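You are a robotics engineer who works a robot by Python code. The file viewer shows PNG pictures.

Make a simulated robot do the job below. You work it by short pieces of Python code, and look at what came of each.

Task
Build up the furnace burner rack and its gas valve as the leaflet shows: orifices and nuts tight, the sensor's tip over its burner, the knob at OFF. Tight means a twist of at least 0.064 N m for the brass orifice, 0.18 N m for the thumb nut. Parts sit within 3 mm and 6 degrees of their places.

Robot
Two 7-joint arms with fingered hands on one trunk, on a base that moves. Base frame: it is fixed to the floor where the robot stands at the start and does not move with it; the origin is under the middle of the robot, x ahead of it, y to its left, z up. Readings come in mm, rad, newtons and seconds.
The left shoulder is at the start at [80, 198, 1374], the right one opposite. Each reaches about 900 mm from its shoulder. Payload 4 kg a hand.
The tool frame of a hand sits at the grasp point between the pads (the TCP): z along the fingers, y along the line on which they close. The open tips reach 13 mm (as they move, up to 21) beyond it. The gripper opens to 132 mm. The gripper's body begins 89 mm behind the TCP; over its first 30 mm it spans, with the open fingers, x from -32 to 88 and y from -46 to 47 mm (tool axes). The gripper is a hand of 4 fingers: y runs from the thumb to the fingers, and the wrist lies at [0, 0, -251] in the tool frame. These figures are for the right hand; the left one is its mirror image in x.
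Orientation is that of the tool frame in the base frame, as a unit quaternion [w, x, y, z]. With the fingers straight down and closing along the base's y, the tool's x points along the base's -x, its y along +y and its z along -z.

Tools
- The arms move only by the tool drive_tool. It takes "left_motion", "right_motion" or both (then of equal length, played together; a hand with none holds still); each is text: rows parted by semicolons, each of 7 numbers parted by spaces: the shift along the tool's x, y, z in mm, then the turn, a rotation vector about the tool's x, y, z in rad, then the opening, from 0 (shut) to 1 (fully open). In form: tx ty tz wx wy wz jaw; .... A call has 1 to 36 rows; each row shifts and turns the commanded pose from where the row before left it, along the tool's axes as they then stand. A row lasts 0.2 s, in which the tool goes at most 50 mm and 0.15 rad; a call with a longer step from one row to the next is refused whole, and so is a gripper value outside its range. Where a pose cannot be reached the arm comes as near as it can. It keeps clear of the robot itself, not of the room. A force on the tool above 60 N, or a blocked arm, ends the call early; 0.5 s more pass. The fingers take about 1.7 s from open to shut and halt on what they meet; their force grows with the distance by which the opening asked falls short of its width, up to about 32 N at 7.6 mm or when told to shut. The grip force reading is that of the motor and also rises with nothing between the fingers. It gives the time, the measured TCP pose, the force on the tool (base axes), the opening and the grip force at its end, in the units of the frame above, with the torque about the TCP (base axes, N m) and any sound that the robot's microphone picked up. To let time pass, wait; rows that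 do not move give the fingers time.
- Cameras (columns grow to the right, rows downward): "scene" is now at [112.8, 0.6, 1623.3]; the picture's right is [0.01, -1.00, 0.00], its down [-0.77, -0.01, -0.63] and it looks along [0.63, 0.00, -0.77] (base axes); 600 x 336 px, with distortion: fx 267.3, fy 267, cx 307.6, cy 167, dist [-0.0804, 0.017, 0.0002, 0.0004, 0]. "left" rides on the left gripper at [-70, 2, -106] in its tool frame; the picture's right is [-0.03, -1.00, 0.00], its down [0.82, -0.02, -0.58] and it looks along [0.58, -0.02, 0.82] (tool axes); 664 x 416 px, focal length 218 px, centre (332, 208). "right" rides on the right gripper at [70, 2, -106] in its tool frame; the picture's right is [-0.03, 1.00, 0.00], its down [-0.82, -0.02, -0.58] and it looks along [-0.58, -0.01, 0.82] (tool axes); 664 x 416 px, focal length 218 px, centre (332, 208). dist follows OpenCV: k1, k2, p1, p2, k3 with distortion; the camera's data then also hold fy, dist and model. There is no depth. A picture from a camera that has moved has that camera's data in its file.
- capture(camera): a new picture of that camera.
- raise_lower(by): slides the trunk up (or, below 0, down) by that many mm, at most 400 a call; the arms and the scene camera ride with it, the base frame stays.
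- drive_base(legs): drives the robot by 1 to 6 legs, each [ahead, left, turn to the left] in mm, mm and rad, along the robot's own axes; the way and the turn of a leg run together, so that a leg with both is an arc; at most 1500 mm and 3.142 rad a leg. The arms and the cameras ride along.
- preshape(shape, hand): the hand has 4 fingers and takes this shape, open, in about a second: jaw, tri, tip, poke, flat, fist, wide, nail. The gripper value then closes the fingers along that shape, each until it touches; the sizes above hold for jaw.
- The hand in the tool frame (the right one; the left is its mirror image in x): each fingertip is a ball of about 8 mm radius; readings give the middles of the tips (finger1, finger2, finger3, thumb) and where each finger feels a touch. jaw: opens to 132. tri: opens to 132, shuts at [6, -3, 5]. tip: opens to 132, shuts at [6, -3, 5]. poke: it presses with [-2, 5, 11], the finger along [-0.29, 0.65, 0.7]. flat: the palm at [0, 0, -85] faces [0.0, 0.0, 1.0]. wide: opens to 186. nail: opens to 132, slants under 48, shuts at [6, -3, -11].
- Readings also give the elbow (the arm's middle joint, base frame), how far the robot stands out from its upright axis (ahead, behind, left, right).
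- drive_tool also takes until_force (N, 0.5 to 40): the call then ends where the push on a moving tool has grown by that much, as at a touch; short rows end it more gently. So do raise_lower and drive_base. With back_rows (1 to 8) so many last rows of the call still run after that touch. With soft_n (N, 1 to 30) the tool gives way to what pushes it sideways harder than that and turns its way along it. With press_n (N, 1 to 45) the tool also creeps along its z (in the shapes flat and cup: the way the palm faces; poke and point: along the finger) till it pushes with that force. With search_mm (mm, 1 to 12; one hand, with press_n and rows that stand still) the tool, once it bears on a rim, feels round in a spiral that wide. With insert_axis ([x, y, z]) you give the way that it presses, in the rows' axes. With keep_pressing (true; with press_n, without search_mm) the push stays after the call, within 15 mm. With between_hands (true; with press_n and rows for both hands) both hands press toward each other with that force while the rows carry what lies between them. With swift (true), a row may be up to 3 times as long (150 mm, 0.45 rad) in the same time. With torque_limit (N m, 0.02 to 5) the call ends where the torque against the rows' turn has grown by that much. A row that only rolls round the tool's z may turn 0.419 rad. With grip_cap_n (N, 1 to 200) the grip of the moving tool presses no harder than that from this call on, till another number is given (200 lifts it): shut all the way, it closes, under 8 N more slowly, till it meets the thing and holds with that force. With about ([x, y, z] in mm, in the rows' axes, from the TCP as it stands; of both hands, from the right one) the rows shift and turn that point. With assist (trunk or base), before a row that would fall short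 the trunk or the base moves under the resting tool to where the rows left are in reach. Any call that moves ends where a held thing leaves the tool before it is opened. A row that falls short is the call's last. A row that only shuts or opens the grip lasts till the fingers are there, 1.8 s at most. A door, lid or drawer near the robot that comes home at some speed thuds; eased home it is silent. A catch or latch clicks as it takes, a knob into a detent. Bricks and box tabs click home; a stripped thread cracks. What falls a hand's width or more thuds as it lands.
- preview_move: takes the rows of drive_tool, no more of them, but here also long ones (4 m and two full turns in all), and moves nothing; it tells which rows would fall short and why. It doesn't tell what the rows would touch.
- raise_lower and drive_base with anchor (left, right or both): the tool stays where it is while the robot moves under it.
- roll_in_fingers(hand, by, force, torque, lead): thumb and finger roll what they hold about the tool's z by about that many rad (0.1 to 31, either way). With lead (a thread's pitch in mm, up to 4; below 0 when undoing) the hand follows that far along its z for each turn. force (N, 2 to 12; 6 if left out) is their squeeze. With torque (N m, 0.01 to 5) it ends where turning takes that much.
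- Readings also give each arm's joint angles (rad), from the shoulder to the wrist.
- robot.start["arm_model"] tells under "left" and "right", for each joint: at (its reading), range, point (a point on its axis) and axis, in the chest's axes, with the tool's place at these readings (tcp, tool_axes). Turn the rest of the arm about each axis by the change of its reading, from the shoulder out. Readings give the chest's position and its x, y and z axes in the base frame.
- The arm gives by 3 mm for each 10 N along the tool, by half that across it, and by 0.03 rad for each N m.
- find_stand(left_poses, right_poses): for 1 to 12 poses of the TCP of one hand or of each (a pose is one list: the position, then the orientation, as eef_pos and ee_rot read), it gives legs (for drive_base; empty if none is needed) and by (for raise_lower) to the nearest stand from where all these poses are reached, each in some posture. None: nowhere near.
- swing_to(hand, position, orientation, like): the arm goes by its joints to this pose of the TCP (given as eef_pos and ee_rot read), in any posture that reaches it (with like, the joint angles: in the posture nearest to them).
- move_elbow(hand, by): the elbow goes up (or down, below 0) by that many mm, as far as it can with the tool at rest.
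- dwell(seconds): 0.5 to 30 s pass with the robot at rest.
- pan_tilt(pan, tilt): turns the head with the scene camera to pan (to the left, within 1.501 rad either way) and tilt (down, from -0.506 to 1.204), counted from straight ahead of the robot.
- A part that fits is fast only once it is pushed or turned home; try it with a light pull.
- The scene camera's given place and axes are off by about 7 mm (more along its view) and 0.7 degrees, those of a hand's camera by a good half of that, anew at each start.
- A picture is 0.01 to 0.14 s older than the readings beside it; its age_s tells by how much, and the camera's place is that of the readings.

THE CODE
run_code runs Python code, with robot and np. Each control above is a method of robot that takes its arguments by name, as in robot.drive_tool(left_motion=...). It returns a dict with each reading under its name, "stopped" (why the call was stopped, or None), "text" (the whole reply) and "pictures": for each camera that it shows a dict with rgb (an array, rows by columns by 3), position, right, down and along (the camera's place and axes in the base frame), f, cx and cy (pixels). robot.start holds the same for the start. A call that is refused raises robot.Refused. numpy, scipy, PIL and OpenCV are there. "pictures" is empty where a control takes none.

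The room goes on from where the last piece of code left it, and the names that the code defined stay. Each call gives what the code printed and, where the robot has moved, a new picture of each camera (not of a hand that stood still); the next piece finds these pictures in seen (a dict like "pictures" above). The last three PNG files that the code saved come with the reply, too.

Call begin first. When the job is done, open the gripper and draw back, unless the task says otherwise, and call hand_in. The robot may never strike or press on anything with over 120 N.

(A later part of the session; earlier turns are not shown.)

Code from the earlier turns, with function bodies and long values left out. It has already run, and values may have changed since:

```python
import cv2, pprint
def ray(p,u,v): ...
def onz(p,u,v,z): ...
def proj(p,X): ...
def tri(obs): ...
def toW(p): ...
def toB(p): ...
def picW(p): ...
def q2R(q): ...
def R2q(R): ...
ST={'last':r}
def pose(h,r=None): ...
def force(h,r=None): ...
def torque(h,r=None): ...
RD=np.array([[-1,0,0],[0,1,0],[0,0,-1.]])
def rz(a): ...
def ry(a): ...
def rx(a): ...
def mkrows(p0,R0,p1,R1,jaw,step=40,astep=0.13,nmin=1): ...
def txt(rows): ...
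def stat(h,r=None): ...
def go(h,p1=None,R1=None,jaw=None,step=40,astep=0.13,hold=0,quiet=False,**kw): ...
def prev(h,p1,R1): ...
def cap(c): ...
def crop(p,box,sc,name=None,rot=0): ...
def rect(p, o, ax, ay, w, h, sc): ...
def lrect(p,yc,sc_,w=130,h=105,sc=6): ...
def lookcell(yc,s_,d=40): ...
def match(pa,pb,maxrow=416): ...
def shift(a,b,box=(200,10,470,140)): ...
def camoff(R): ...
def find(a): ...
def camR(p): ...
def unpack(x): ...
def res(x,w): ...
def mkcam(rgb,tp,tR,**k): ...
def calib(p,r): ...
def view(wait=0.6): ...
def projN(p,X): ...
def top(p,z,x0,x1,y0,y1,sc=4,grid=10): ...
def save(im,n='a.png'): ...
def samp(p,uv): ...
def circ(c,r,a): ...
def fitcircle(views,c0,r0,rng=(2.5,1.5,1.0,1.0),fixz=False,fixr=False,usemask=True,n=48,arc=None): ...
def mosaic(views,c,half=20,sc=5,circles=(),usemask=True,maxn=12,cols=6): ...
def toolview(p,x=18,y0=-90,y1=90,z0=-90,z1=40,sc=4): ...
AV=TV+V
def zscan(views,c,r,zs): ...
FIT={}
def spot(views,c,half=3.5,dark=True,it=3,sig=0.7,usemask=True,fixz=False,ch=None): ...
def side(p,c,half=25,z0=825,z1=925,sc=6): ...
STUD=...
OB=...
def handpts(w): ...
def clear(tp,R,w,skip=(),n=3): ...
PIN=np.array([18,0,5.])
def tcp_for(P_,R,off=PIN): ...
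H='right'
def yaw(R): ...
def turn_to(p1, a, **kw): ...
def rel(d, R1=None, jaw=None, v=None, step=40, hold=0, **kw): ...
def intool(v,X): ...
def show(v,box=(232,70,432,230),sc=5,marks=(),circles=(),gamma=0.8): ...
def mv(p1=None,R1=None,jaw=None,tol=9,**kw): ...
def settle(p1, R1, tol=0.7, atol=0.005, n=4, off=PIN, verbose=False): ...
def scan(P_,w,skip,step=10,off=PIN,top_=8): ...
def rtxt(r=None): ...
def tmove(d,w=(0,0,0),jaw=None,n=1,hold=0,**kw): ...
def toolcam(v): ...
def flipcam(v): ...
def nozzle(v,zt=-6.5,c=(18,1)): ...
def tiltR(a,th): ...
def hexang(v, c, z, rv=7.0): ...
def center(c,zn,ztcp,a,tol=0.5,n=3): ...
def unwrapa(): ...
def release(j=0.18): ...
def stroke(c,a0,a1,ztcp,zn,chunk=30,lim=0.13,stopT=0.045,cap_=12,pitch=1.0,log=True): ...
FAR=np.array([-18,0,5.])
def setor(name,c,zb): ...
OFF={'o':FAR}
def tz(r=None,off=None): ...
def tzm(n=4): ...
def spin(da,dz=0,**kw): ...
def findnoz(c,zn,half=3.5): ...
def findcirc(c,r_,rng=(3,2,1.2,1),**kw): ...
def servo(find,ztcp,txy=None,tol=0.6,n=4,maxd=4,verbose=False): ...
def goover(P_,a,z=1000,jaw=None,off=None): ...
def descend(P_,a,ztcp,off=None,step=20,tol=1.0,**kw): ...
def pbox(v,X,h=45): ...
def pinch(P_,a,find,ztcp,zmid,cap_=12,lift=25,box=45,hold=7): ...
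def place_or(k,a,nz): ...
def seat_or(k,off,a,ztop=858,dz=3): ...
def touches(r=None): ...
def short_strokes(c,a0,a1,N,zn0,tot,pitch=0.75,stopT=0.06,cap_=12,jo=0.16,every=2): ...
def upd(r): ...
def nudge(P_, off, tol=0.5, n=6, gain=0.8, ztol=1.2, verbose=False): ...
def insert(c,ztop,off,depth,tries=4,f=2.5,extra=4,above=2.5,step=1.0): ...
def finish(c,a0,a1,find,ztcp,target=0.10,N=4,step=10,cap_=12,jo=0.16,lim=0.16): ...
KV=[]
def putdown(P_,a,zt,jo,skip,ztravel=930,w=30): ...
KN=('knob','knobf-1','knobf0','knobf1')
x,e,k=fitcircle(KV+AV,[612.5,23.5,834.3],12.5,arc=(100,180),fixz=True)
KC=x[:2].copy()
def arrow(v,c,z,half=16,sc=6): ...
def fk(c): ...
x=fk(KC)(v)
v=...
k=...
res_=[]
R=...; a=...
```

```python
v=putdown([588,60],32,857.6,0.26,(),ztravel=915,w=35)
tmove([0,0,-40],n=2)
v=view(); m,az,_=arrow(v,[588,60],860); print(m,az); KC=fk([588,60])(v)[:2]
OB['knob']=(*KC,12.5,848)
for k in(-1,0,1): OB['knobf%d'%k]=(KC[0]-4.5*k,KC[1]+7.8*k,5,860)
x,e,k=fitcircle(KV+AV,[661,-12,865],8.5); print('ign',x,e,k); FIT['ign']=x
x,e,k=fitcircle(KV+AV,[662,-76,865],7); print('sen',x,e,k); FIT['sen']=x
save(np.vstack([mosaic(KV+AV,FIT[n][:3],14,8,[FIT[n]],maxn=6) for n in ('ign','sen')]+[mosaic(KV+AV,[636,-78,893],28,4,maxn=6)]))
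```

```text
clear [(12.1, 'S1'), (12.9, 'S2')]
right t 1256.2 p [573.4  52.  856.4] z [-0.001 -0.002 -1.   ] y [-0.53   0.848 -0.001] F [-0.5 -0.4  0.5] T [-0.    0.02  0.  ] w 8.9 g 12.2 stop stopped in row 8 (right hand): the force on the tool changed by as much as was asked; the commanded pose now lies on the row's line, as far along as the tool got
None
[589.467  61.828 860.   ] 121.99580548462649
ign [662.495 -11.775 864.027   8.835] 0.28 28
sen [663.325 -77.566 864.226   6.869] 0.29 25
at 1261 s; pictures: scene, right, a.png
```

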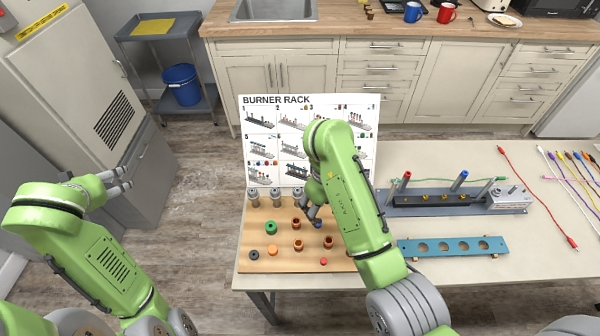

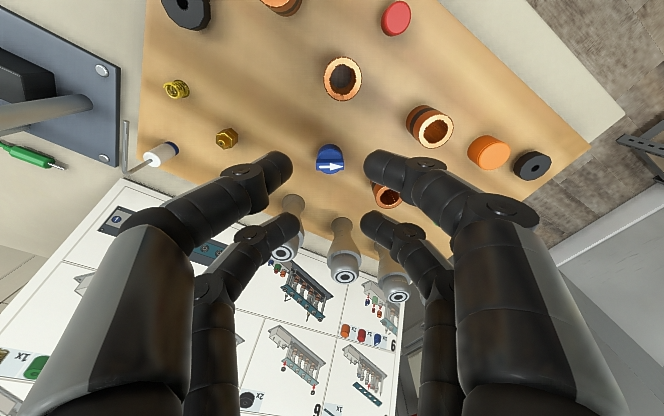

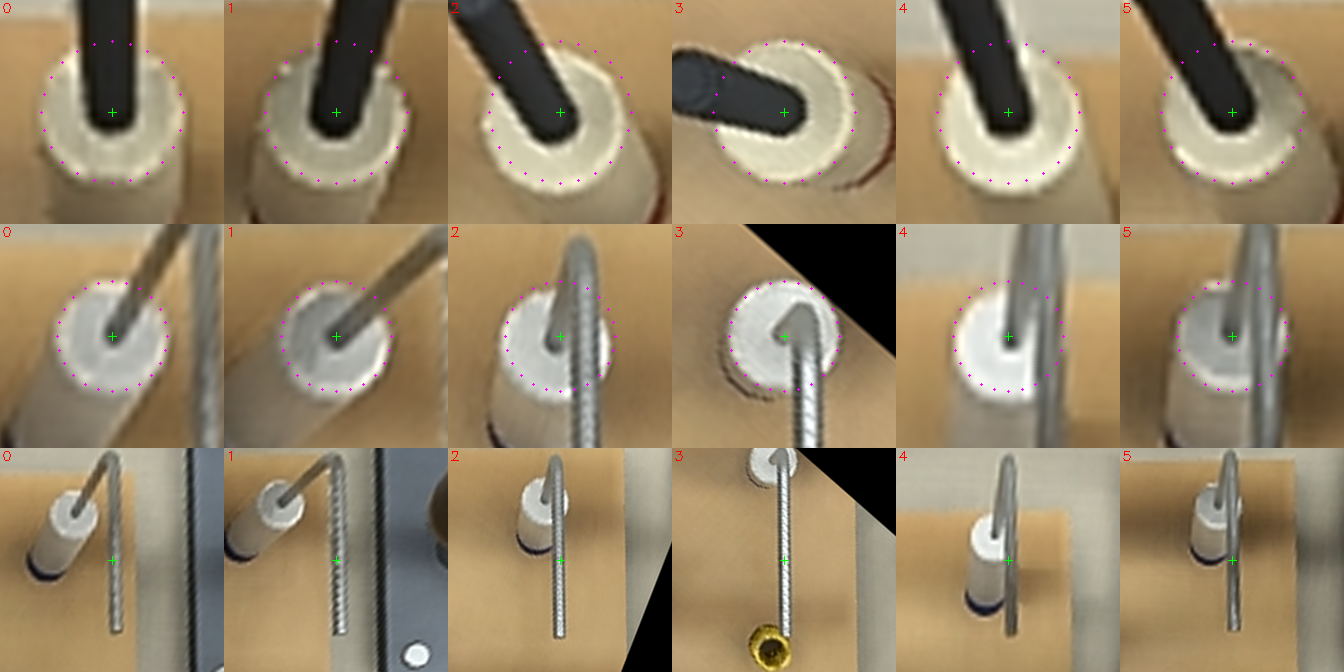

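```python
OB['ign']=(662.5,-11.8,9,864.5);OB['ignt']=(662.5,-11.8,3.3,902);OB['sen']=(663.3,-77.6,7,864.5)
for k in range(6): OB.pop('sent%d'%k)
for k in range(12): OB['sent%d'%k]=(663.3-4.1*k,-77.7-0.05*k,2,895)
n='O4'
sc_=scan([*FIT[n][:2],847],21,(n,n+'t'),2,FAR); print(sc_)
a=sc_[0][0]
R=goover(FIT[n],a,z=960,jaw=0.155)
v=descend(FIT[n],a,925,step=40); x=findnoz(FIT[n],857)(v); print(x,FIT[n],hexang(v,x,850),(a+90)%60)
print([clear(tcp_for([*FIT[n][:2],z],R,FAR),R,21,(n,n+'t'),2) for z in (920,900,880,860,847)])
save(show(v,pbox(v,x),6,marks=[FIT[n]]))
```

```text
[(-30, (7.0, 'sent11')), (-32, (6.8, 'ign')), (-34, (5.8, 'ign')), (-28, (5.5, 'sent11')), (-36, (4.7, 'ign')), (-26, (3.9, 'sent11')), (-38, (3.7, 'ign')), (-40, (2.7, 'ign'))]
Traceback (most recent call last):
  File "code81", line 9, in <module>
    v=descend(FIT[n],a,925,step=40); x=findnoz(FIT[n],857)(v); print(x,FIT[n],hexang(v,x,850),(a+90)%60)
                                       ~~~~~~~~~~~~~~~~~~~^^^
  File "code59", line 15, in <lambda>
    return lambda v: spot([v],[c[0],c[1],zn],half,fixz=True,usemask=False)[0]
                     ~~~~^^^^^^^^^^^^^^^^^^^^^^^^^^^^^^^^^^^^^^^^^^^^^^^^^
  File "code34", line 17, in spot
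    Q=np.array([onz(*o,c[2]) for o in obs]); c=np.median(Q,0); e=np.linalg.norm(Q-c,axis=1)
                                                                 ~~~~~~~~~~~~~~^^^^^^^^^^^^
numpy.exceptions.AxisError: axis 1 is out of bounds for array of dimension 1
at 1266 s; pictures: scene, right
```

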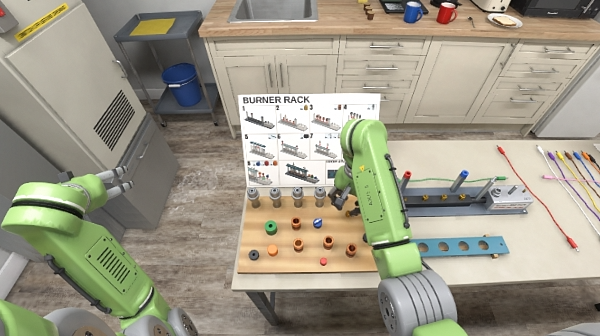

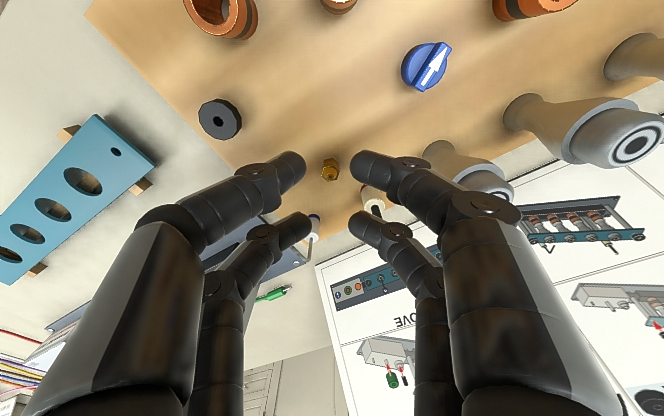

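```python
def findnoz(c,zn,half=3.5):
    def f(v):
        return spot([v],[c[0],c[1],zn],half,fixz=True,usemask=False,ch=(1,0.3,-1.0),sig=0.6)[0]
    return f
a=-35; R=rz(a)@RD
v=descend(FIT[n],a,905,step=15)
try: x=findnoz(FIT[n],857,2.5)(v); print(x,FIT[n],hexang(v,x,850),(a+90)%60)
except Exception as e: print(e); x=FIT[n]
save(show(v,pbox(v,x,30),10,marks=[FIT[n],x],gamma=0.6))
```

```text
[621.788 -30.611 857.   ] [621.413 -30.861 856.954] 46 55
at 1269 s; pictures: scene, right, a.png
```

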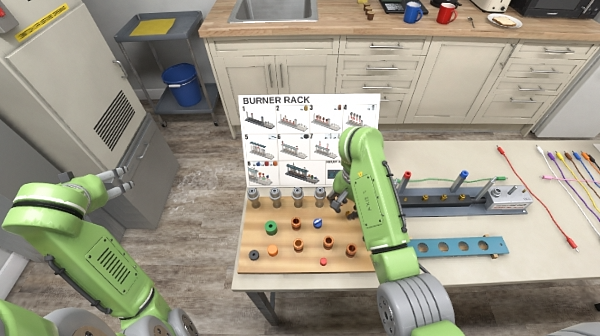

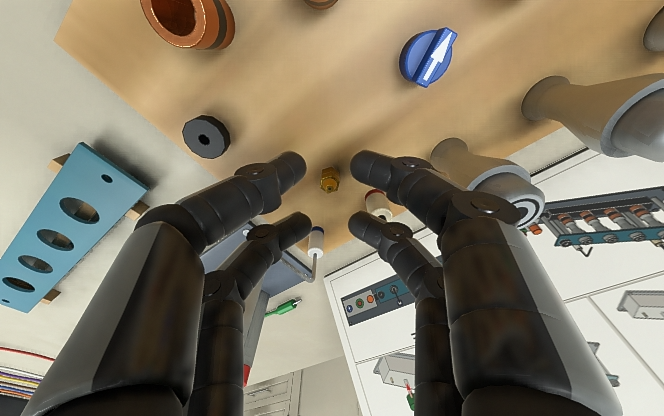

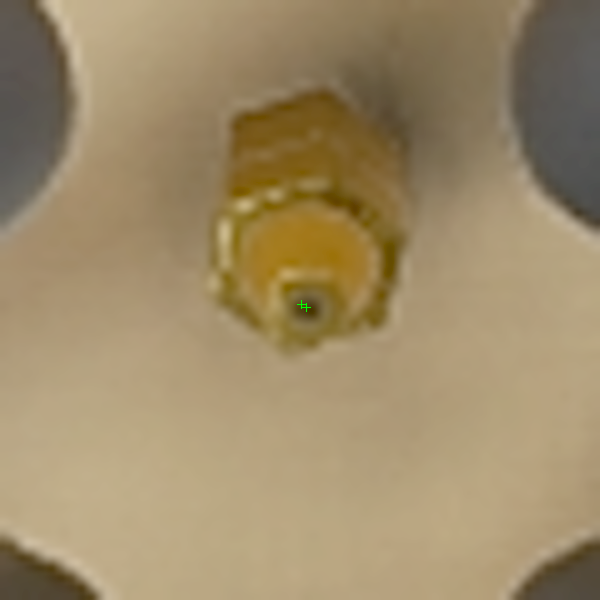

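```python
v,t,zg=pinch(FIT[n],a,findnoz(FIT[n],857,2.8),852,882,lift=60)
def nozzle(v,zt=-6.5,c=(18,1)):
    x=findnoz((-c[0],c[1]),-zt,3)(flipcam(v)); return np.array([-x[0],x[1],-x[2]])
nz=nozzle(v,zg-857,(-18,0)); print(t,zg,nz)
```

```text
servo [621.6 -31.7 857. ] [ 0.1 -1.6] 0.2
  servo [620.6 -30.3 857. ] [0.6 0.2] -1.1
  servo [621.2 -31.6 857. ] [-0.5  0.3] 0.3
touch None
grip 11.9 [None, [-17.8, 7.1, 4.7], [-18.2, -6.2, 4.8], None] [605.956 -21.093 852.265]
[None, [-18.0, 6.9, 5.0], [-19.5, -6.8, 4.7], None] 11.8
[-18.508   0.284  -4.707] 852.2654092194607 [-19.6    -0.525  -4.735]
at 1282 s; pictures: scene, right, a.png
```

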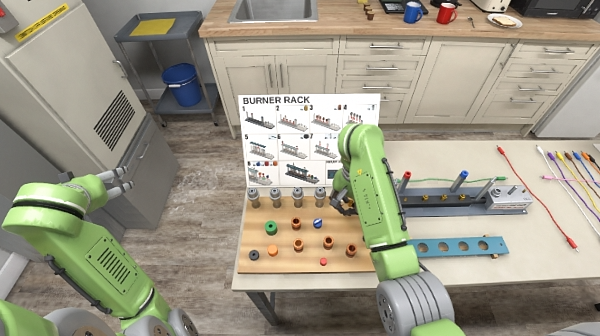

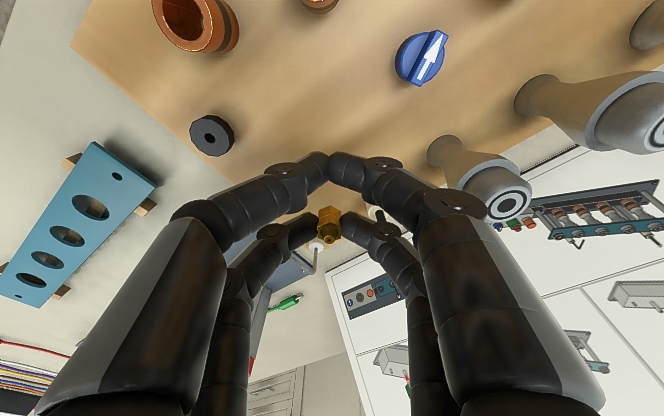

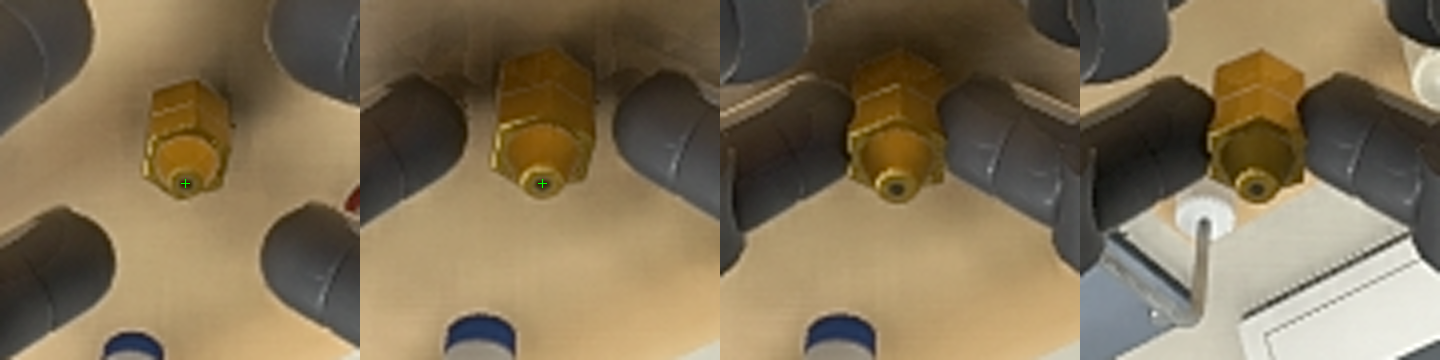

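```python
OB.pop('O4');OB.pop('O4t')
print([(a,c) for a in range(20,70,5) for c in [clear(tcp_for([*STUD[1][:2],864.5],rz(a)@RD,FAR),rz(a)@RD,21,n=1)[0]]])
v,off=place_or(1,42,nz)
v,ok=insert(STUD[1],858,off,5.3); print(ok)
if ok:
    r=tmove([0,0,0],hold=8,press_n=2.5)
    v=view(); print('bottom',v['tp']+v['tR']@off,ST['last']['right_mean force'])
save(show(v,pbox(v,[*STUD[1][:2],866],50),7),'b.png')
```

```text
[(20, (-1.2, 'PL')), (25, (2.7, 'PL')), (30, (5.9, 'PLt')), (35, (8.3, 'or2t')), (40, (5.6, 'or2t')), (45, (3.8, 'or2t')), (50, (2.7, 'or2t')), (55, (2.0, 'or2')), (60, (1.9, 'or2')), (65, (-1.4, 'redS'))]
[[(31.9, 'PLt')], [(25.4, 'PLt')], [(21.6, 'PL')], [(18.2, 'PL')], [(16.5, 'redS')], [(13.0, 'or2t')], [(8.1, 'or2t')]]
[ 664.205 -212.644  858.       3.001] 0.27 [-18.925   0.098  31.874] [-19.6    -0.525  17.965] [-19.45   -0.425  -4.735]
try 0 e [-0.2 -0.1 -0. ] bottom [ 666.6 -212.2  853.2] F [-0.6 -1.3  0.5] True
True
bottom [ 666.551 -212.205  852.929] [0.88, -0.14, 2.29]
at 1312 s; pictures: scene, right, a.png, b.png
```

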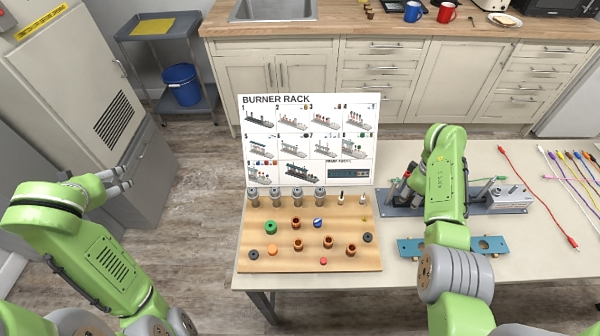

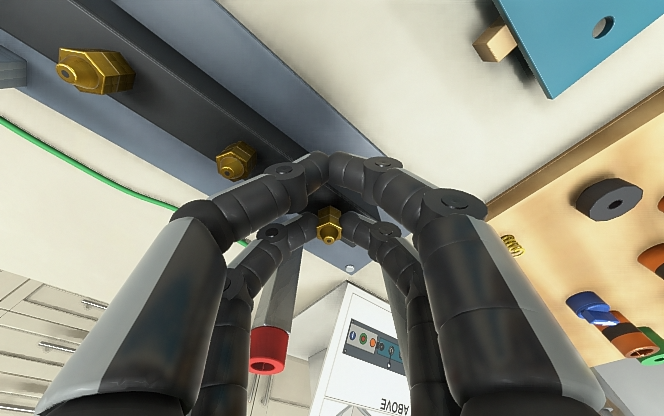

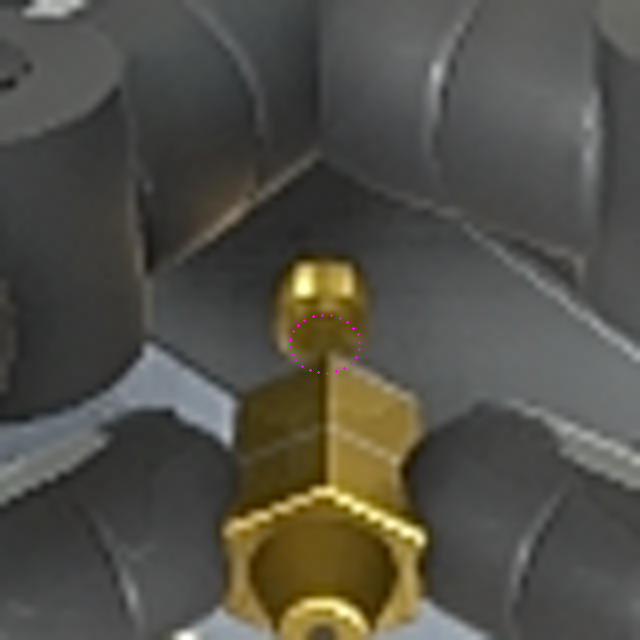

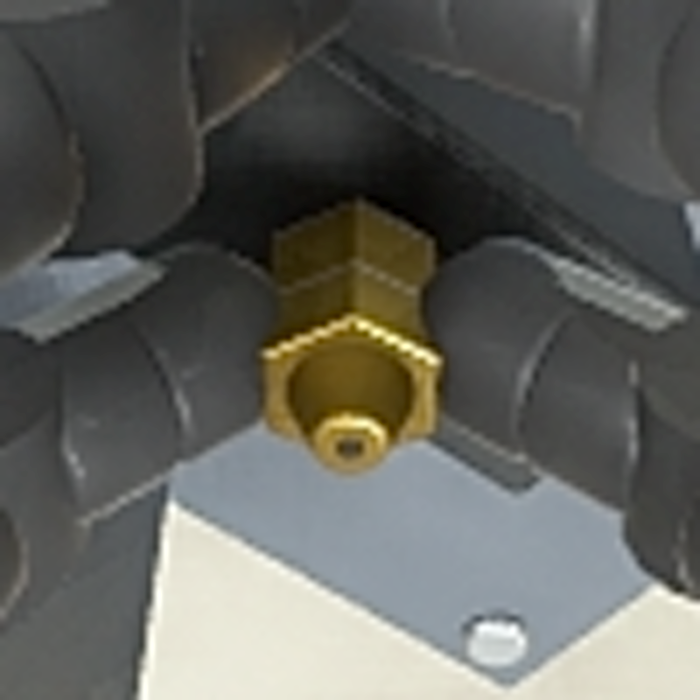

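```python
unwrapa(); r=spin(unwrapa()-28,0.05,torque_limit=0.15); print(unwrapa(),tzm(2),touches())
tot1,done=short_strokes(STUD[1],56,28,18,875.8,14,every=3,stopT=0.065)
print(done)
v=view(); save(show(v,pbox(v,[*STUD[1][:2],866],50),7))
```

```text
27.994610690985542 (0.027, array([-0.1, -0.4, -1.6])) [None, [-18.3, 6.3, 5.6], [-19.2, -7.8, 5.1], None]
0 tot 42 a 56..28 T 0.003 F [-4.7 -2.4  2.3] g 12 t [-18.    0.4  -4.9] hex 56   [1, 2] 
1 tot 70 a 56..28 T 0.011 F [-0.2 -0.9  1.5] g 12    [1, 2] 
2 tot 98 a 56..28 T 0.015 F [-1.4 -1.4  0.4] g 12    [1, 2] 
3 tot 126 a 56..28 T -0.029 F [-0.8 -0.9  0.8] g 12 t [-18.    0.3  -3.7] hex 48   [1, 2] 
4 tot 153 a 56..28 T 0.027 F [ 0.6 -1.   0.8] g 12    [1, 2] 
5 tot 181 a 56..28 T -0.019 F [-4.5 -1.2  1.2] g 12    [1, 2] 
6 tot 208 a 55..28 T -0.006 F [-0.6 -1.3  2.4] g 12 t [-17.7  -0.3  -4. ] hex 30   [1, 2] 
7 tot 236 a 56..28 T 0.002 F [-2.5 -0.7  1.8] g 12    [1, 2] 
8 tot 264 a 56..28 T 0.010 F [ 0.8 -3.1  0.4] g 12    [1, 2] 
9 tot 292 a 56..28 T 0.026 F [ 1.  -0.1  0.6] g 12 t [-17.5  -0.1  -5. ] hex 9   [1, 2] 
10 tot 320 a 56..28 T 0.009 F [ 0.6 -1.3  0.5] g 12    [1, 2] 
11 tot 348 a 56..28 T -0.017 F [0.1 0.4 1.3] g 12    [1, 2] 
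12 tot 376 a 56..28 T 0.008 F [-5.  -1.   1.2] g 12 t [-17.3   0.2  -4.3] hex 54   [1, 2] 
13 tot 404 a 56..28 T 0.005 F [-2.6 -3.1 -0.1] g 12    [1, 2] 
14 tot 432 a 56..28 T -0.025 F [ 1.2 -0.3  2.8] g 12    [1, 2] 
15 tot 459 a 56..28 T 0.012 F [0.8 0.1 1.4] g 12 t [-17.6   0.5  -5. ] hex 49   [1, 2] 
16 tot 486 a 55..28 T 0.024 F [ 2.6 -1.6  0.2] g 11    [1, 2] 
17 tot 514 a 56..28 T 0.012 F [ 2.3 -1.5  0.5] g 12    [1, 2] 
False
at 1452 s; pictures: scene, right, a.png
```

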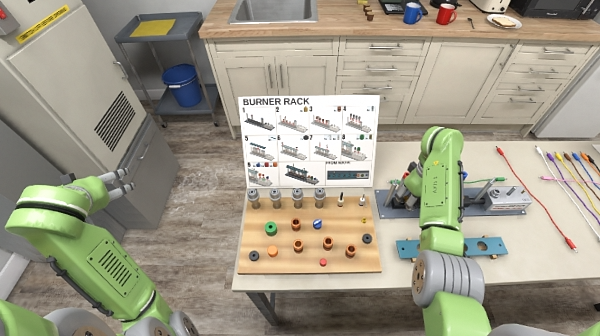

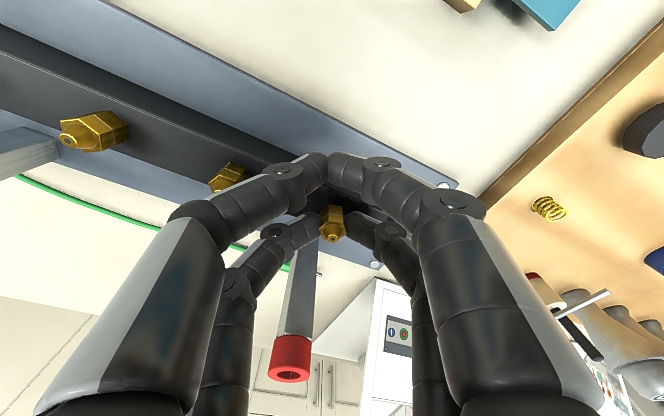

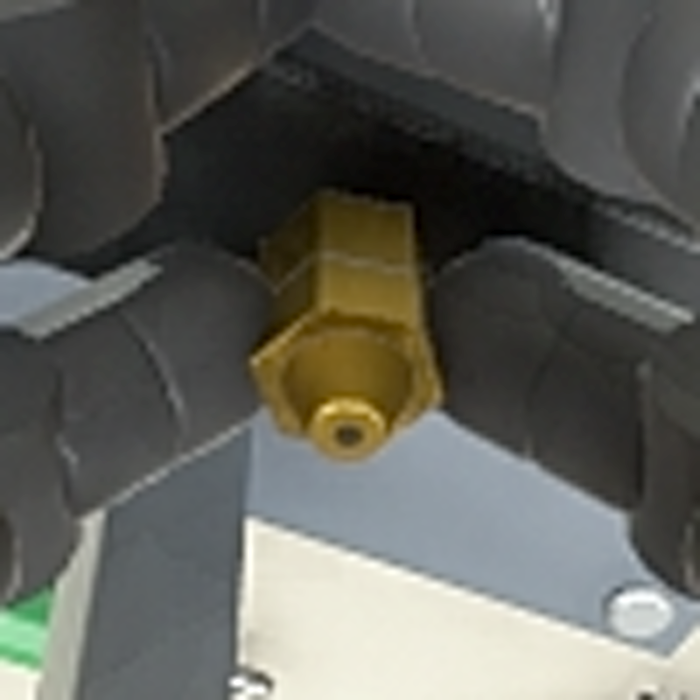

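```python
if done is False:
    tot1,done=short_strokes(STUD[1],56,28,19,875.8,tot1,every=3,stopT=0.065)
print(done)
v=view(); save(show(v,pbox(v,[*STUD[1][:2],866],50),7))
```

```text
0 tot 542 a 56..28 T -0.003 F [-1.2 -0.1  1.8] g 12 t [-18.2  -0.7  -4.6] hex 13   [1, 2] 
1 tot 570 a 56..28 T 0.004 F [-2.2  0.1  3.5] g 12    [1, 2] 
2 tot 598 a 56..28 T -0.000 F [ 0.2  2.8 -0.9] g 12    [1, 2] 
3 tot 626 a 56..28 T -0.025 F [-2.  -1.7  1.5] g 12 t [-18.7   0.2  -3.9] hex 55   [1, 2] 
4 tot 654 a 56..28 T 0.033 F [0.1 1.8 1.2] g 12    [1, 2] 
5 tot 683 a 56..28 T 0.045 F [1.  1.1 1.8] g 12    [1, 2] 
6 tot 710 a 56..28 T 0.019 F [ 0.3 -1.1  0.7] g 12 t [-17.9  -0.1  -4.8] hex 52   [1, 2] 
7 tot 738 a 56..28 T -0.003 F [0.2 1.8 0.7] g 12    [1, 2] 
8 tot 766 a 56..28 T 0.044 F [-0.6 -1.6  3.2] g 13    [1, 2] 
9 tot 794 a 56..28 T 0.012 F [-0.7 -0.4  1.1] g 12 t [-17.6   0.   -3.7] hex 9   [1, 2] 
10 tot 822 a 56..28 T 0.033 F [0.3 0.4 1.6] g 12    [1, 2] 
11 tot 849 a 56..28 T 0.029 F [-0.3  0.9  3.6] g 12    [1, 2] 
12 tot 877 a 56..28 T 0.043 F [0.1 0.4 0.9] g 12 t [-18.1  -0.3  -4.4] hex 51   [1, 2] 
13 tot 905 a 56..28 T 0.026 F [-1.9 -0.4  1.1] g 12    [1, 2] 
14 tot 932 a 56..28 T 0.023 F [-0.3  1.2  1.1] g 12    [1, 2] 
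15 tot 961 a 56..28 T 0.001 F [-0.9 -0.9  0.6] g 12 t [-17.9  -0.4  -5.1] hex 13   [1, 2] 
16 tot 989 a 56..28 T 0.032 F [ 1.9 -0.9  0.8] g 12    [1, 2] 
17 tot 1017 a 56..28 T 0.003 F [ 0.3 -1.   1.4] g 12    [1, 2] 
18 tot 1045 a 56..28 T 0.024 F [-0.2 -1.1  1.8] g 12 t [-17.4  -0.4  -4.4] hex 51   [1, 2] 
False
at 1600 s; pictures: scene, a.png
```

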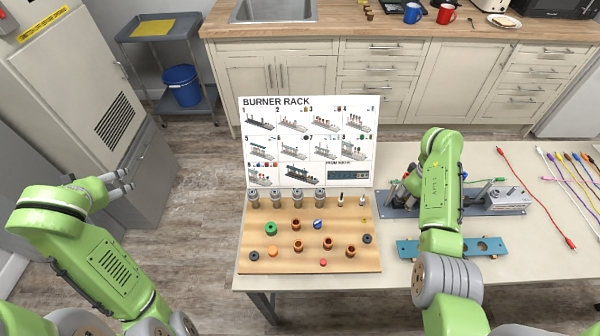

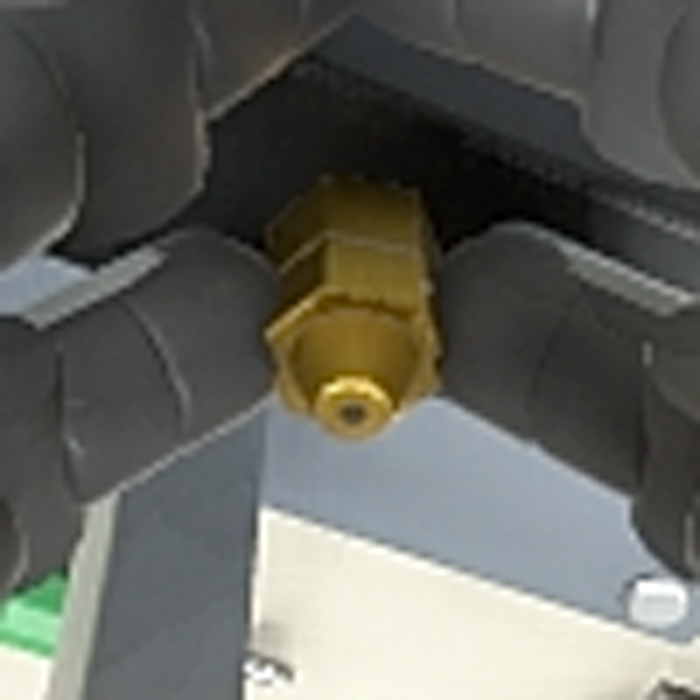

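```python
print(finish(STUD[1],56,28,findnoz(STUD[1],873.8,3),869.4,N=6))
print(tzm(6),touches())
v=view(); save(show(v,pbox(v,[*STUD[1][:2],866],50),7))
```

```text
a 46 T 0.008 F [ 0.5 -0.4  0.5] 
 a 36 T 0.011 F [-0.4 -0.6  1.1] 
 a 28 T 0.012 F [0.3 0.2 1.5] 
 a 46 T 0.040 F [ 0.  -0.9  1. ] 
 a 36 T 0.060 F [0.8 0.1 1.3] 
 a 31 T 0.076 F [ 0.6 -0.8  1.2] 
 a 28 T 0.058 F [ 1.  -0.4  0.6] 
 a 46 T 0.081 F [0.7 2.6 1. ] 
 a 41 T 0.085 F [0.1 1.9 0.5] 
 a 36 T 0.099 F [2.3 1.7 0.7] 
 a 31 T 0.113 F [1.2 2.3 2.1] 
True
(0.138, array([1.1, 2.1, 2.4])) [None, [-19.0, 7.5, 5.3], [-17.0, -7.2, 5.0], None]
at 1664 s; pictures: scene, right, a.png
```

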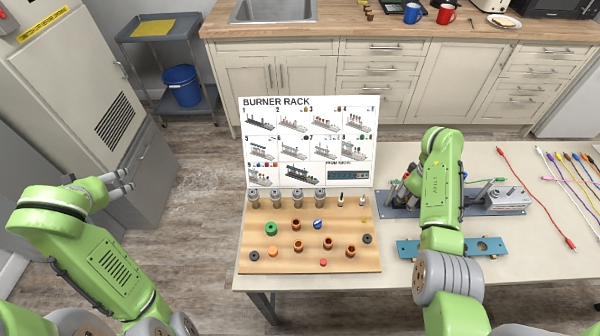

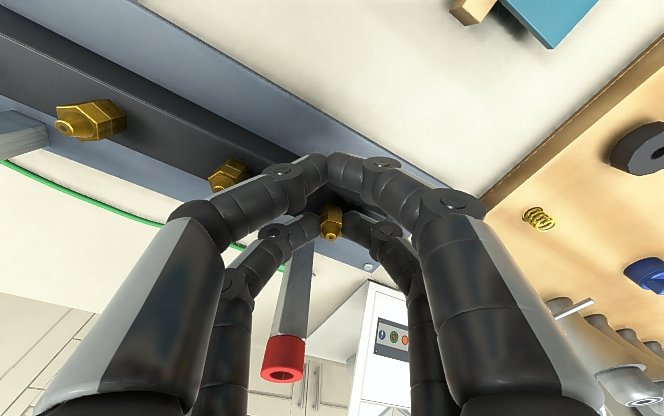

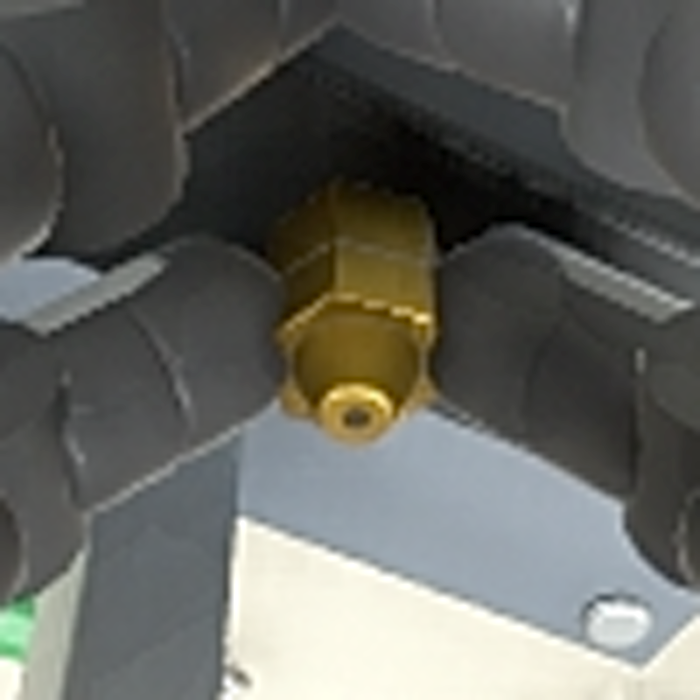

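```python
release(0.16); print(tzm(5)); spin(unwrapa()-40)
tmove([0,0,-60],n=6); p0,R=pose(H); mv([p0[0],p0[1],1000],R); setor('or1',STUD[1],851)
QV=[]
for p_,a in [([650,-250,985],90),([650,-340,985],90),([630,-330,985],150),([680,-350,985],0),([680,-250,985],0),([660,-290,985],-70)]:
    turn_to(p_,a,jaw=1); QV.append(view())
for k in STUD:
    x,e,n_=spot(QV,[*STUD[k][:2],873.7],2.5,ch=(1,0.3,-1.0),sig=0.6); print(k,x,e,n_,STUD[k])
save(np.vstack([mosaic(QV,[*STUD[k][:2],867],14,7) for k in STUD]))
for k in STUD: print(k,'near',scan([*STUD[k][:2],880],35,('or%d'%k,'or%dt'%k),5,PIN,4),'far',scan([*STUD[k][:2],880],35,('or%d'%k,'or%dt'%k),5,FAR,4))
for n in('S1','S2','S3','S4'): print(n,'near',scan([*FIT[n][:2],864],35,(n,),10,PIN,6))
```

```text
(-0.014, array([-0.1,  0.2, -0.2]))
1 [ 665.659 -213.045  873.607] 0.5 5 [ 665.6 -212.2  858. ]
2 [ 666.332 -272.597  874.622] 0.75 6 [ 666.5 -272.3  858. ]
3 [ 667.331 -332.289  873.709] 0.6 6 [ 667.4 -332.2  858. ]
4 [ 667.68  -392.034  874.368] 0.3 3 [ 668.  -392.3  858. ]
1 near [(-145, (10.5, 'PL')), (-140, (9.9, 'or2t')), (-135, (8.0, 'or2t')), (-130, (6.7, 'or2t'))] far [(35, (10.5, 'PL')), (40, (9.9, 'or2t')), (45, (8.0, 'or2t')), (50, (6.7, 'or2t'))]
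2 near [(-165, (21.9, 'or3t')), (-160, (21.6, 'or3t')), (-90, (21.0, 'or3')), (-170, (20.9, 'or3t'))] far [(15, (21.9, 'or3t')), (20, (21.6, 'or3t')), (90, (21.0, 'or3')), (10, (20.9, 'or3t'))]
3 near [(165, (22.3, 'or2t')), (170, (21.2, 'or2t')), (90, (21.0, 'or2')), (175, (20.5, 'or2t'))] far [(-15, (22.3, 'or2t')), (-10, (21.2, 'or2t')), (-90, (21.0, 'or2')), (-5, (20.5, 'or2t'))]
4 near [(145, (11.6, 'PR')), (140, (9.3, 'or3t')), (150, (7.8, 'PR')), (135, (7.6, 'or3t'))] far [(-35, (11.6, 'PR')), (-40, (9.3, 'or3t')), (-30, (7.8, 'PR')), (-45, (7.6, 'or3t'))]
S1 near [(-170, (14.7, 'knobf1')), (10, (14.1, 'B2')), (0, (14.0, 'knobf1')), (-180, (14.0, 'knobf1')), (-10, (12.1, 'B3t')), (-20, (11.5, 'B2'))]
S2 near [(20, (21.8, 'knobf1')), (30, (17.7, 'S4')), (10, (16.3, 'knobf1')), (90, (15.7, 'red')), (-110, (14.2, 'red')), (80, (13.6, 'knobf1'))]
S3 near [(-130, (23.0, 'N2')), (-160, (22.5, 'S2')), (-150, (22.5, 'N2')), (-140, (22.2, 'N2')), (-120, (19.8, 'N2')), (70, (17.2, 'S2'))]
S4 near [(-180, (22.4, 'orange')), (-160, (21.9, 'red')), (-170, (21.9, 'orange')), (170, (21.1, 'orange')), (-150, (17.7, 'S2')), (10, (16.8, 'S1'))]
at 1689 s; pictures: scene, right, a.png
```

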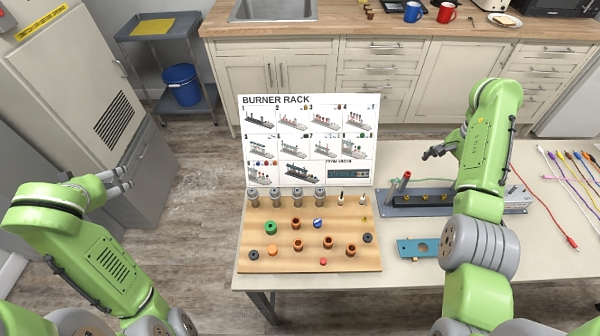

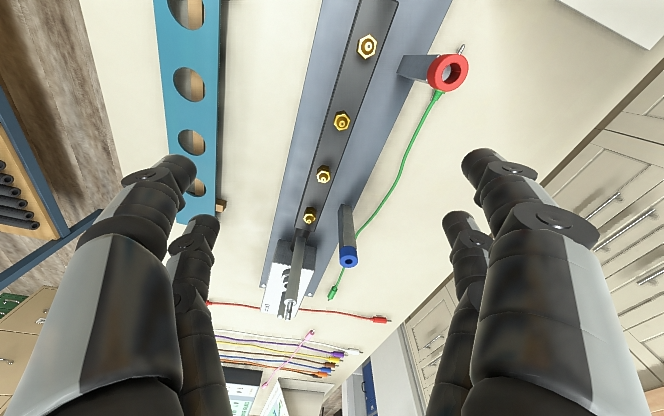

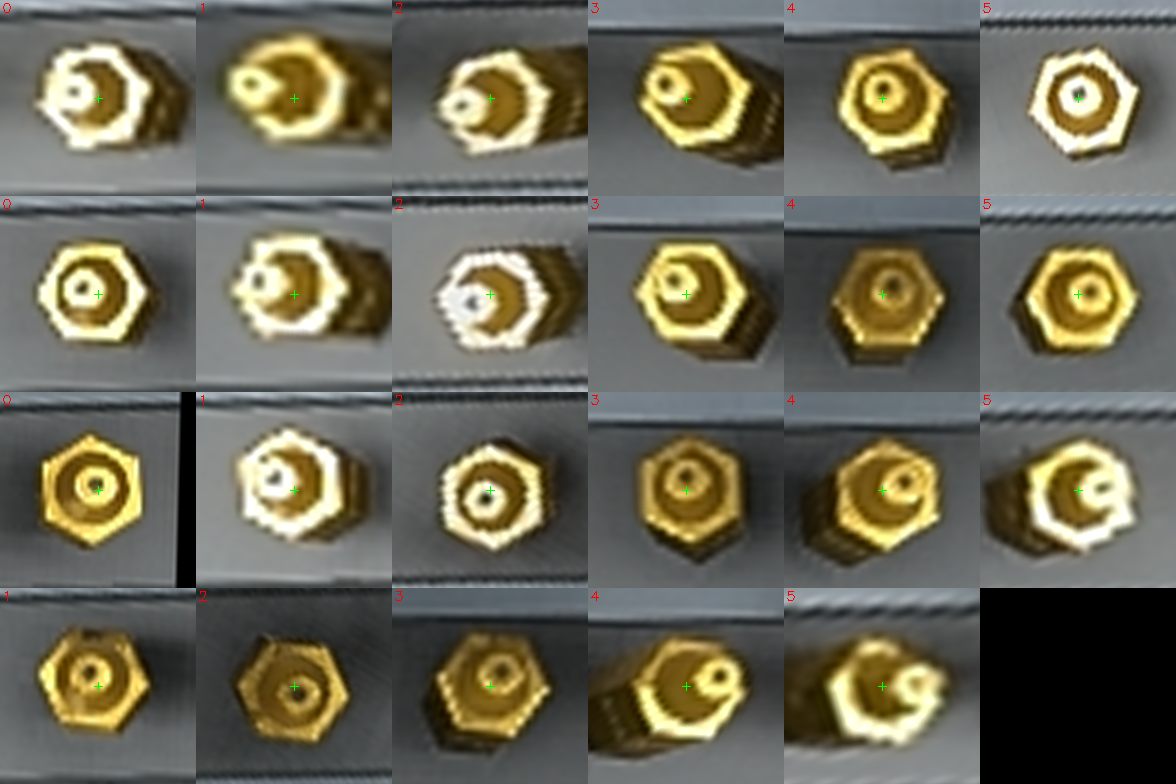

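```python
OFF['o']=PIN
def pick_sleeve(n,a):
    R=goover(FIT[n],a,z=990,jaw=0.26)
    fs=findcirc(FIT[n][:3],8.9)
    v=descend(FIT[n],a,925,step=40); x,e,_=fitcircle([v],FIT[n][:3],8.9,rng=(3,2,1.2,1),fixz=True,fixr=True,usemask=False); print(x,e,FIT[n])
    print([clear(tcp_for([*FIT[n][:2],z],R,PIN),R,35,(n,),1) for z in (920,900,880,864)])
    if np.linalg.norm(x[:2]-FIT[n][:2])>2.5 or e>0.45: raise RuntimeError('not there')
    v,t,zg=pinch(FIT[n],a,fs,869,897,cap_=16,box=55,lift=48); OB.pop(n)
    return inhand_sleeve(v,zg,t),zg
def inhand_sleeve(v,zg,t=(18,0)):
    f=flipcam(v)
    x,e,k=fitcircle([f],[-t[0],t[1],870.7-zg],8.9,fixz=True,fixr=True,usemask=False)
    b,e2,k=fitcircle([f],[x[0],x[1],834.3-zg],13,fixz=True,fixr=True,usemask=False,arc=(115,180),rng=(2,1.2,1))
    print('top',x.round(1),e,'bottom',b.round(1),e2)
    return np.array([-(x[0]+2*b[0])/3,(x[1]+2*b[1])/3,zg-834.3])
def place_sleeve(k,a,off):
    R=goover(STUD[k],a,z=1015,off=off)
    print([clear(tcp_for([*STUD[k][:2],z],R,off),R,35,('or%d'%k,'or%dt'%k),1) for z in (940,920,900,880,860,851)])
    v=descend(STUD[k],a,990,off=off)
    v=descend(STUD[k],a,874+off[2]+6,off=off,step=10,until_force=4)
    im=show(v,pbox(v,v['tp']+v['tR']@off,60),5,marks=[[*STUD[k][:2],874]])
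    v,ok=insert(STUD[k],867,off,16,f=3,step=1.5)
    save(np.hstack([im,show(v,pbox(v,v['tp']+v['tR']@off,60),5)]),'b.png'); return v,ok
off,zg=pick_sleeve('S3',-130); print(off)
v,ok=place_sleeve(1,-143,off); print(ok)
```

```text
>> 1691.1 {'right hand out of reach, approached as far as the arm can': 'row 7 (row 7: joint 3, 6 at its end (1 is at the shoulder); short by 31.0 mm and 0.105 rad)'}
right t 1691.1 p [ 549.3 -121.3  987.5] z [ 0.006 -0.001 -1.   ] y [ 0.937 -0.35   0.006] F [-0.2 -0.2  0.3] T [ 0.02 -0.01 -0.01] w 37.1 g 0.1 stop None
Traceback (most recent call last):
  File "code89", line 4, in pick_sleeve
    R=goover(FIT[n],a,z=990,jaw=0.26)
  File "code59", line 31, in goover
    turn_to(t,a,jaw=jaw,hold=3 if jaw is not None else 0); return R
    ~~~~~~~^^^^^^^^^^^^^^^^^^^^^^^^^^^^^^^^^^^^^^^^^^^^^^
  File "code38", line 16, in turn_to
    r=mv(p0+(np.array(p1,float)-p0)*i/n,rz(a0+(a-a0)*i/n)@RD,**kw); ROLL['a']=a0+(a-a0)*i/n
  File "code41", line 6, in mv
    if e>tol or r['stopped']: stat(H); raise RuntimeError('short by %.1f %s'%(e,r['stopped']))
                                       ^^^^^^^^^^^^^^^^^^^^^^^^^^^^^^^^^^^^^^^^^^^^^^^^^^^^^^^
RuntimeError: short by 98.7 None
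at 1691 s; pictures: scene, right
```

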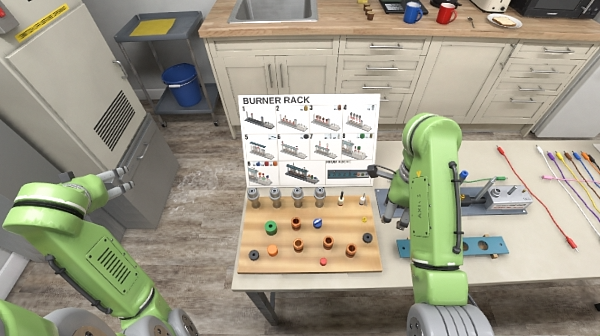

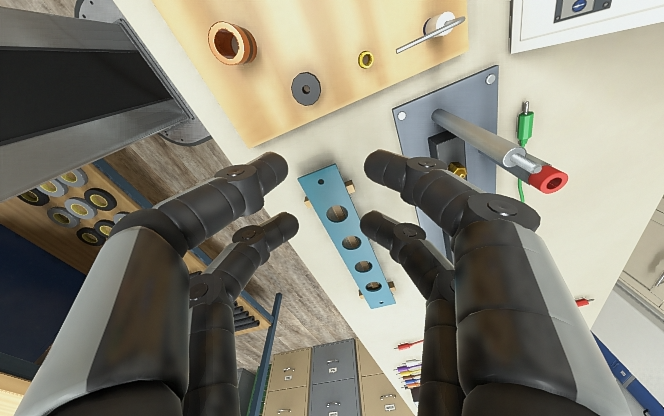

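```python
r=upd(robot.raise_lower(by=50)); stat(H)
mv([560,-80,960]); 
def pick_sleeve(n,a,z=945):
    p0,R0=pose(H)
    if p0[1]<-90: goover([590,-20],unwrapa(),z=1000,jaw=0.26)
    R=goover(FIT[n],a,z=z,jaw=0.26)
    fs=findcirc(FIT[n][:3],8.9)
    v=descend(FIT[n],a,925,step=40); x,e,_=fitcircle([v],FIT[n][:3],8.9,rng=(3,2,1.2,1),fixz=True,fixr=True,usemask=False); print(x,e,FIT[n])
    print([clear(tcp_for([*FIT[n][:2],z],R,PIN),R,35,(n,),1) for z in (920,900,880,864)])
    if np.linalg.norm(x[:2]-FIT[n][:2])>2.5 or e>0.45: raise RuntimeError('not there')
    v,t,zg=pinch(FIT[n],a,fs,869,897,cap_=16,box=55,lift=48); OB.pop(n)
    return inhand_sleeve(v,zg,t),zg
off,zg=pick_sleeve('S3',-125); print(off,ST['last']['right_joint angles'])
```

```text
right t 1692.3 p [ 549.5 -122.  1037.1] z [ 0.006 -0.003 -1.   ] y [ 0.937 -0.348  0.006] F [-0.6 -0.1 -0.6] T [ 0.01 -0.03  0.01] w 34.7 g 0.1 stop None
[503.091 -27.339 870.56    8.901] 0.31 [503.499 -27.277 870.559   8.868]
[[(62.2, 'S2')], [(49.8, 'N2')], [(33.3, 'N2')], [(22.8, 'N2')]]
  servo [502.5 -27.9 870.6] [-0.3 -0.8] 2.1
  servo [502.  -27.8 870.6] [0.  0.4] -0.7
touch None
grip 16.3 [[18.6, 14.1, 5.4], None, None, [18.1, -11.7, 5.0]] [491.307 -42.25  868.219]
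[[19.0, 13.9, 5.4], None, None, [17.6, -12.0, 5.2]] 16.6
top [-17.6   1.1   2.5   8.9] 0.25 bottom [-18.2   1.  -33.9  13. ] 0.19
[18.022  1.029 33.919] [-0.215, -0.501, 0.883, 1.623, 2.016, 2.672, 2.847]
at 1715 s; pictures: scene, right, left, a.png
```

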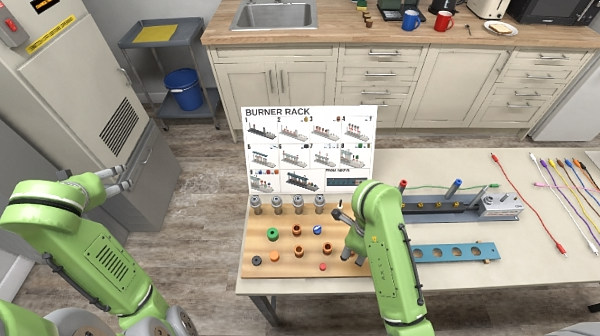

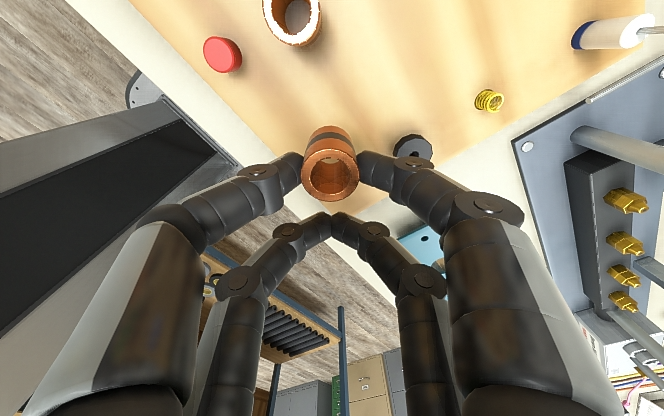

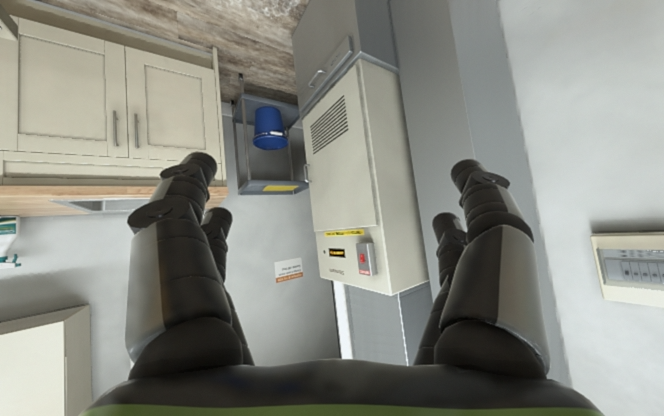

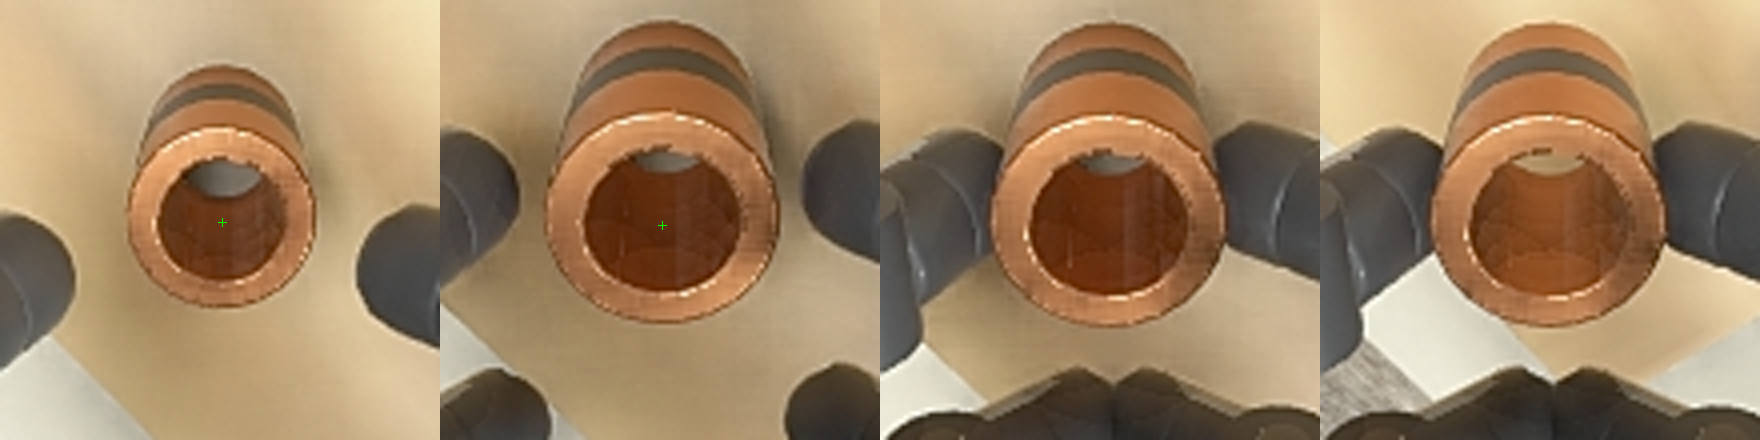

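```python
def lift_out(z=1015):
    p0,R0=pose(H)
    if p0[2]<950: mv([p0[0],p0[1],950],R0)
    mv([max(p0[0],590),min(max(p0[1],-40),60),z],R0)
lift_out()
v,ok=place_sleeve(1,-143,off); print(ok)
```

```text
[[(22.9, 'PLt')], [(18.3, 'PLt')], [(14.3, 'PL')], [(12.9, 'PL')], [(12.3, 'PL')], [(12.0, 'PL')]]
try 0 e [-0.2 -0.2  1.2] bottom [ 666.3 -211.   849.7] F [ 0.1 -0.5  0. ] True
True
at 1734 s; pictures: scene, right, b.png
```

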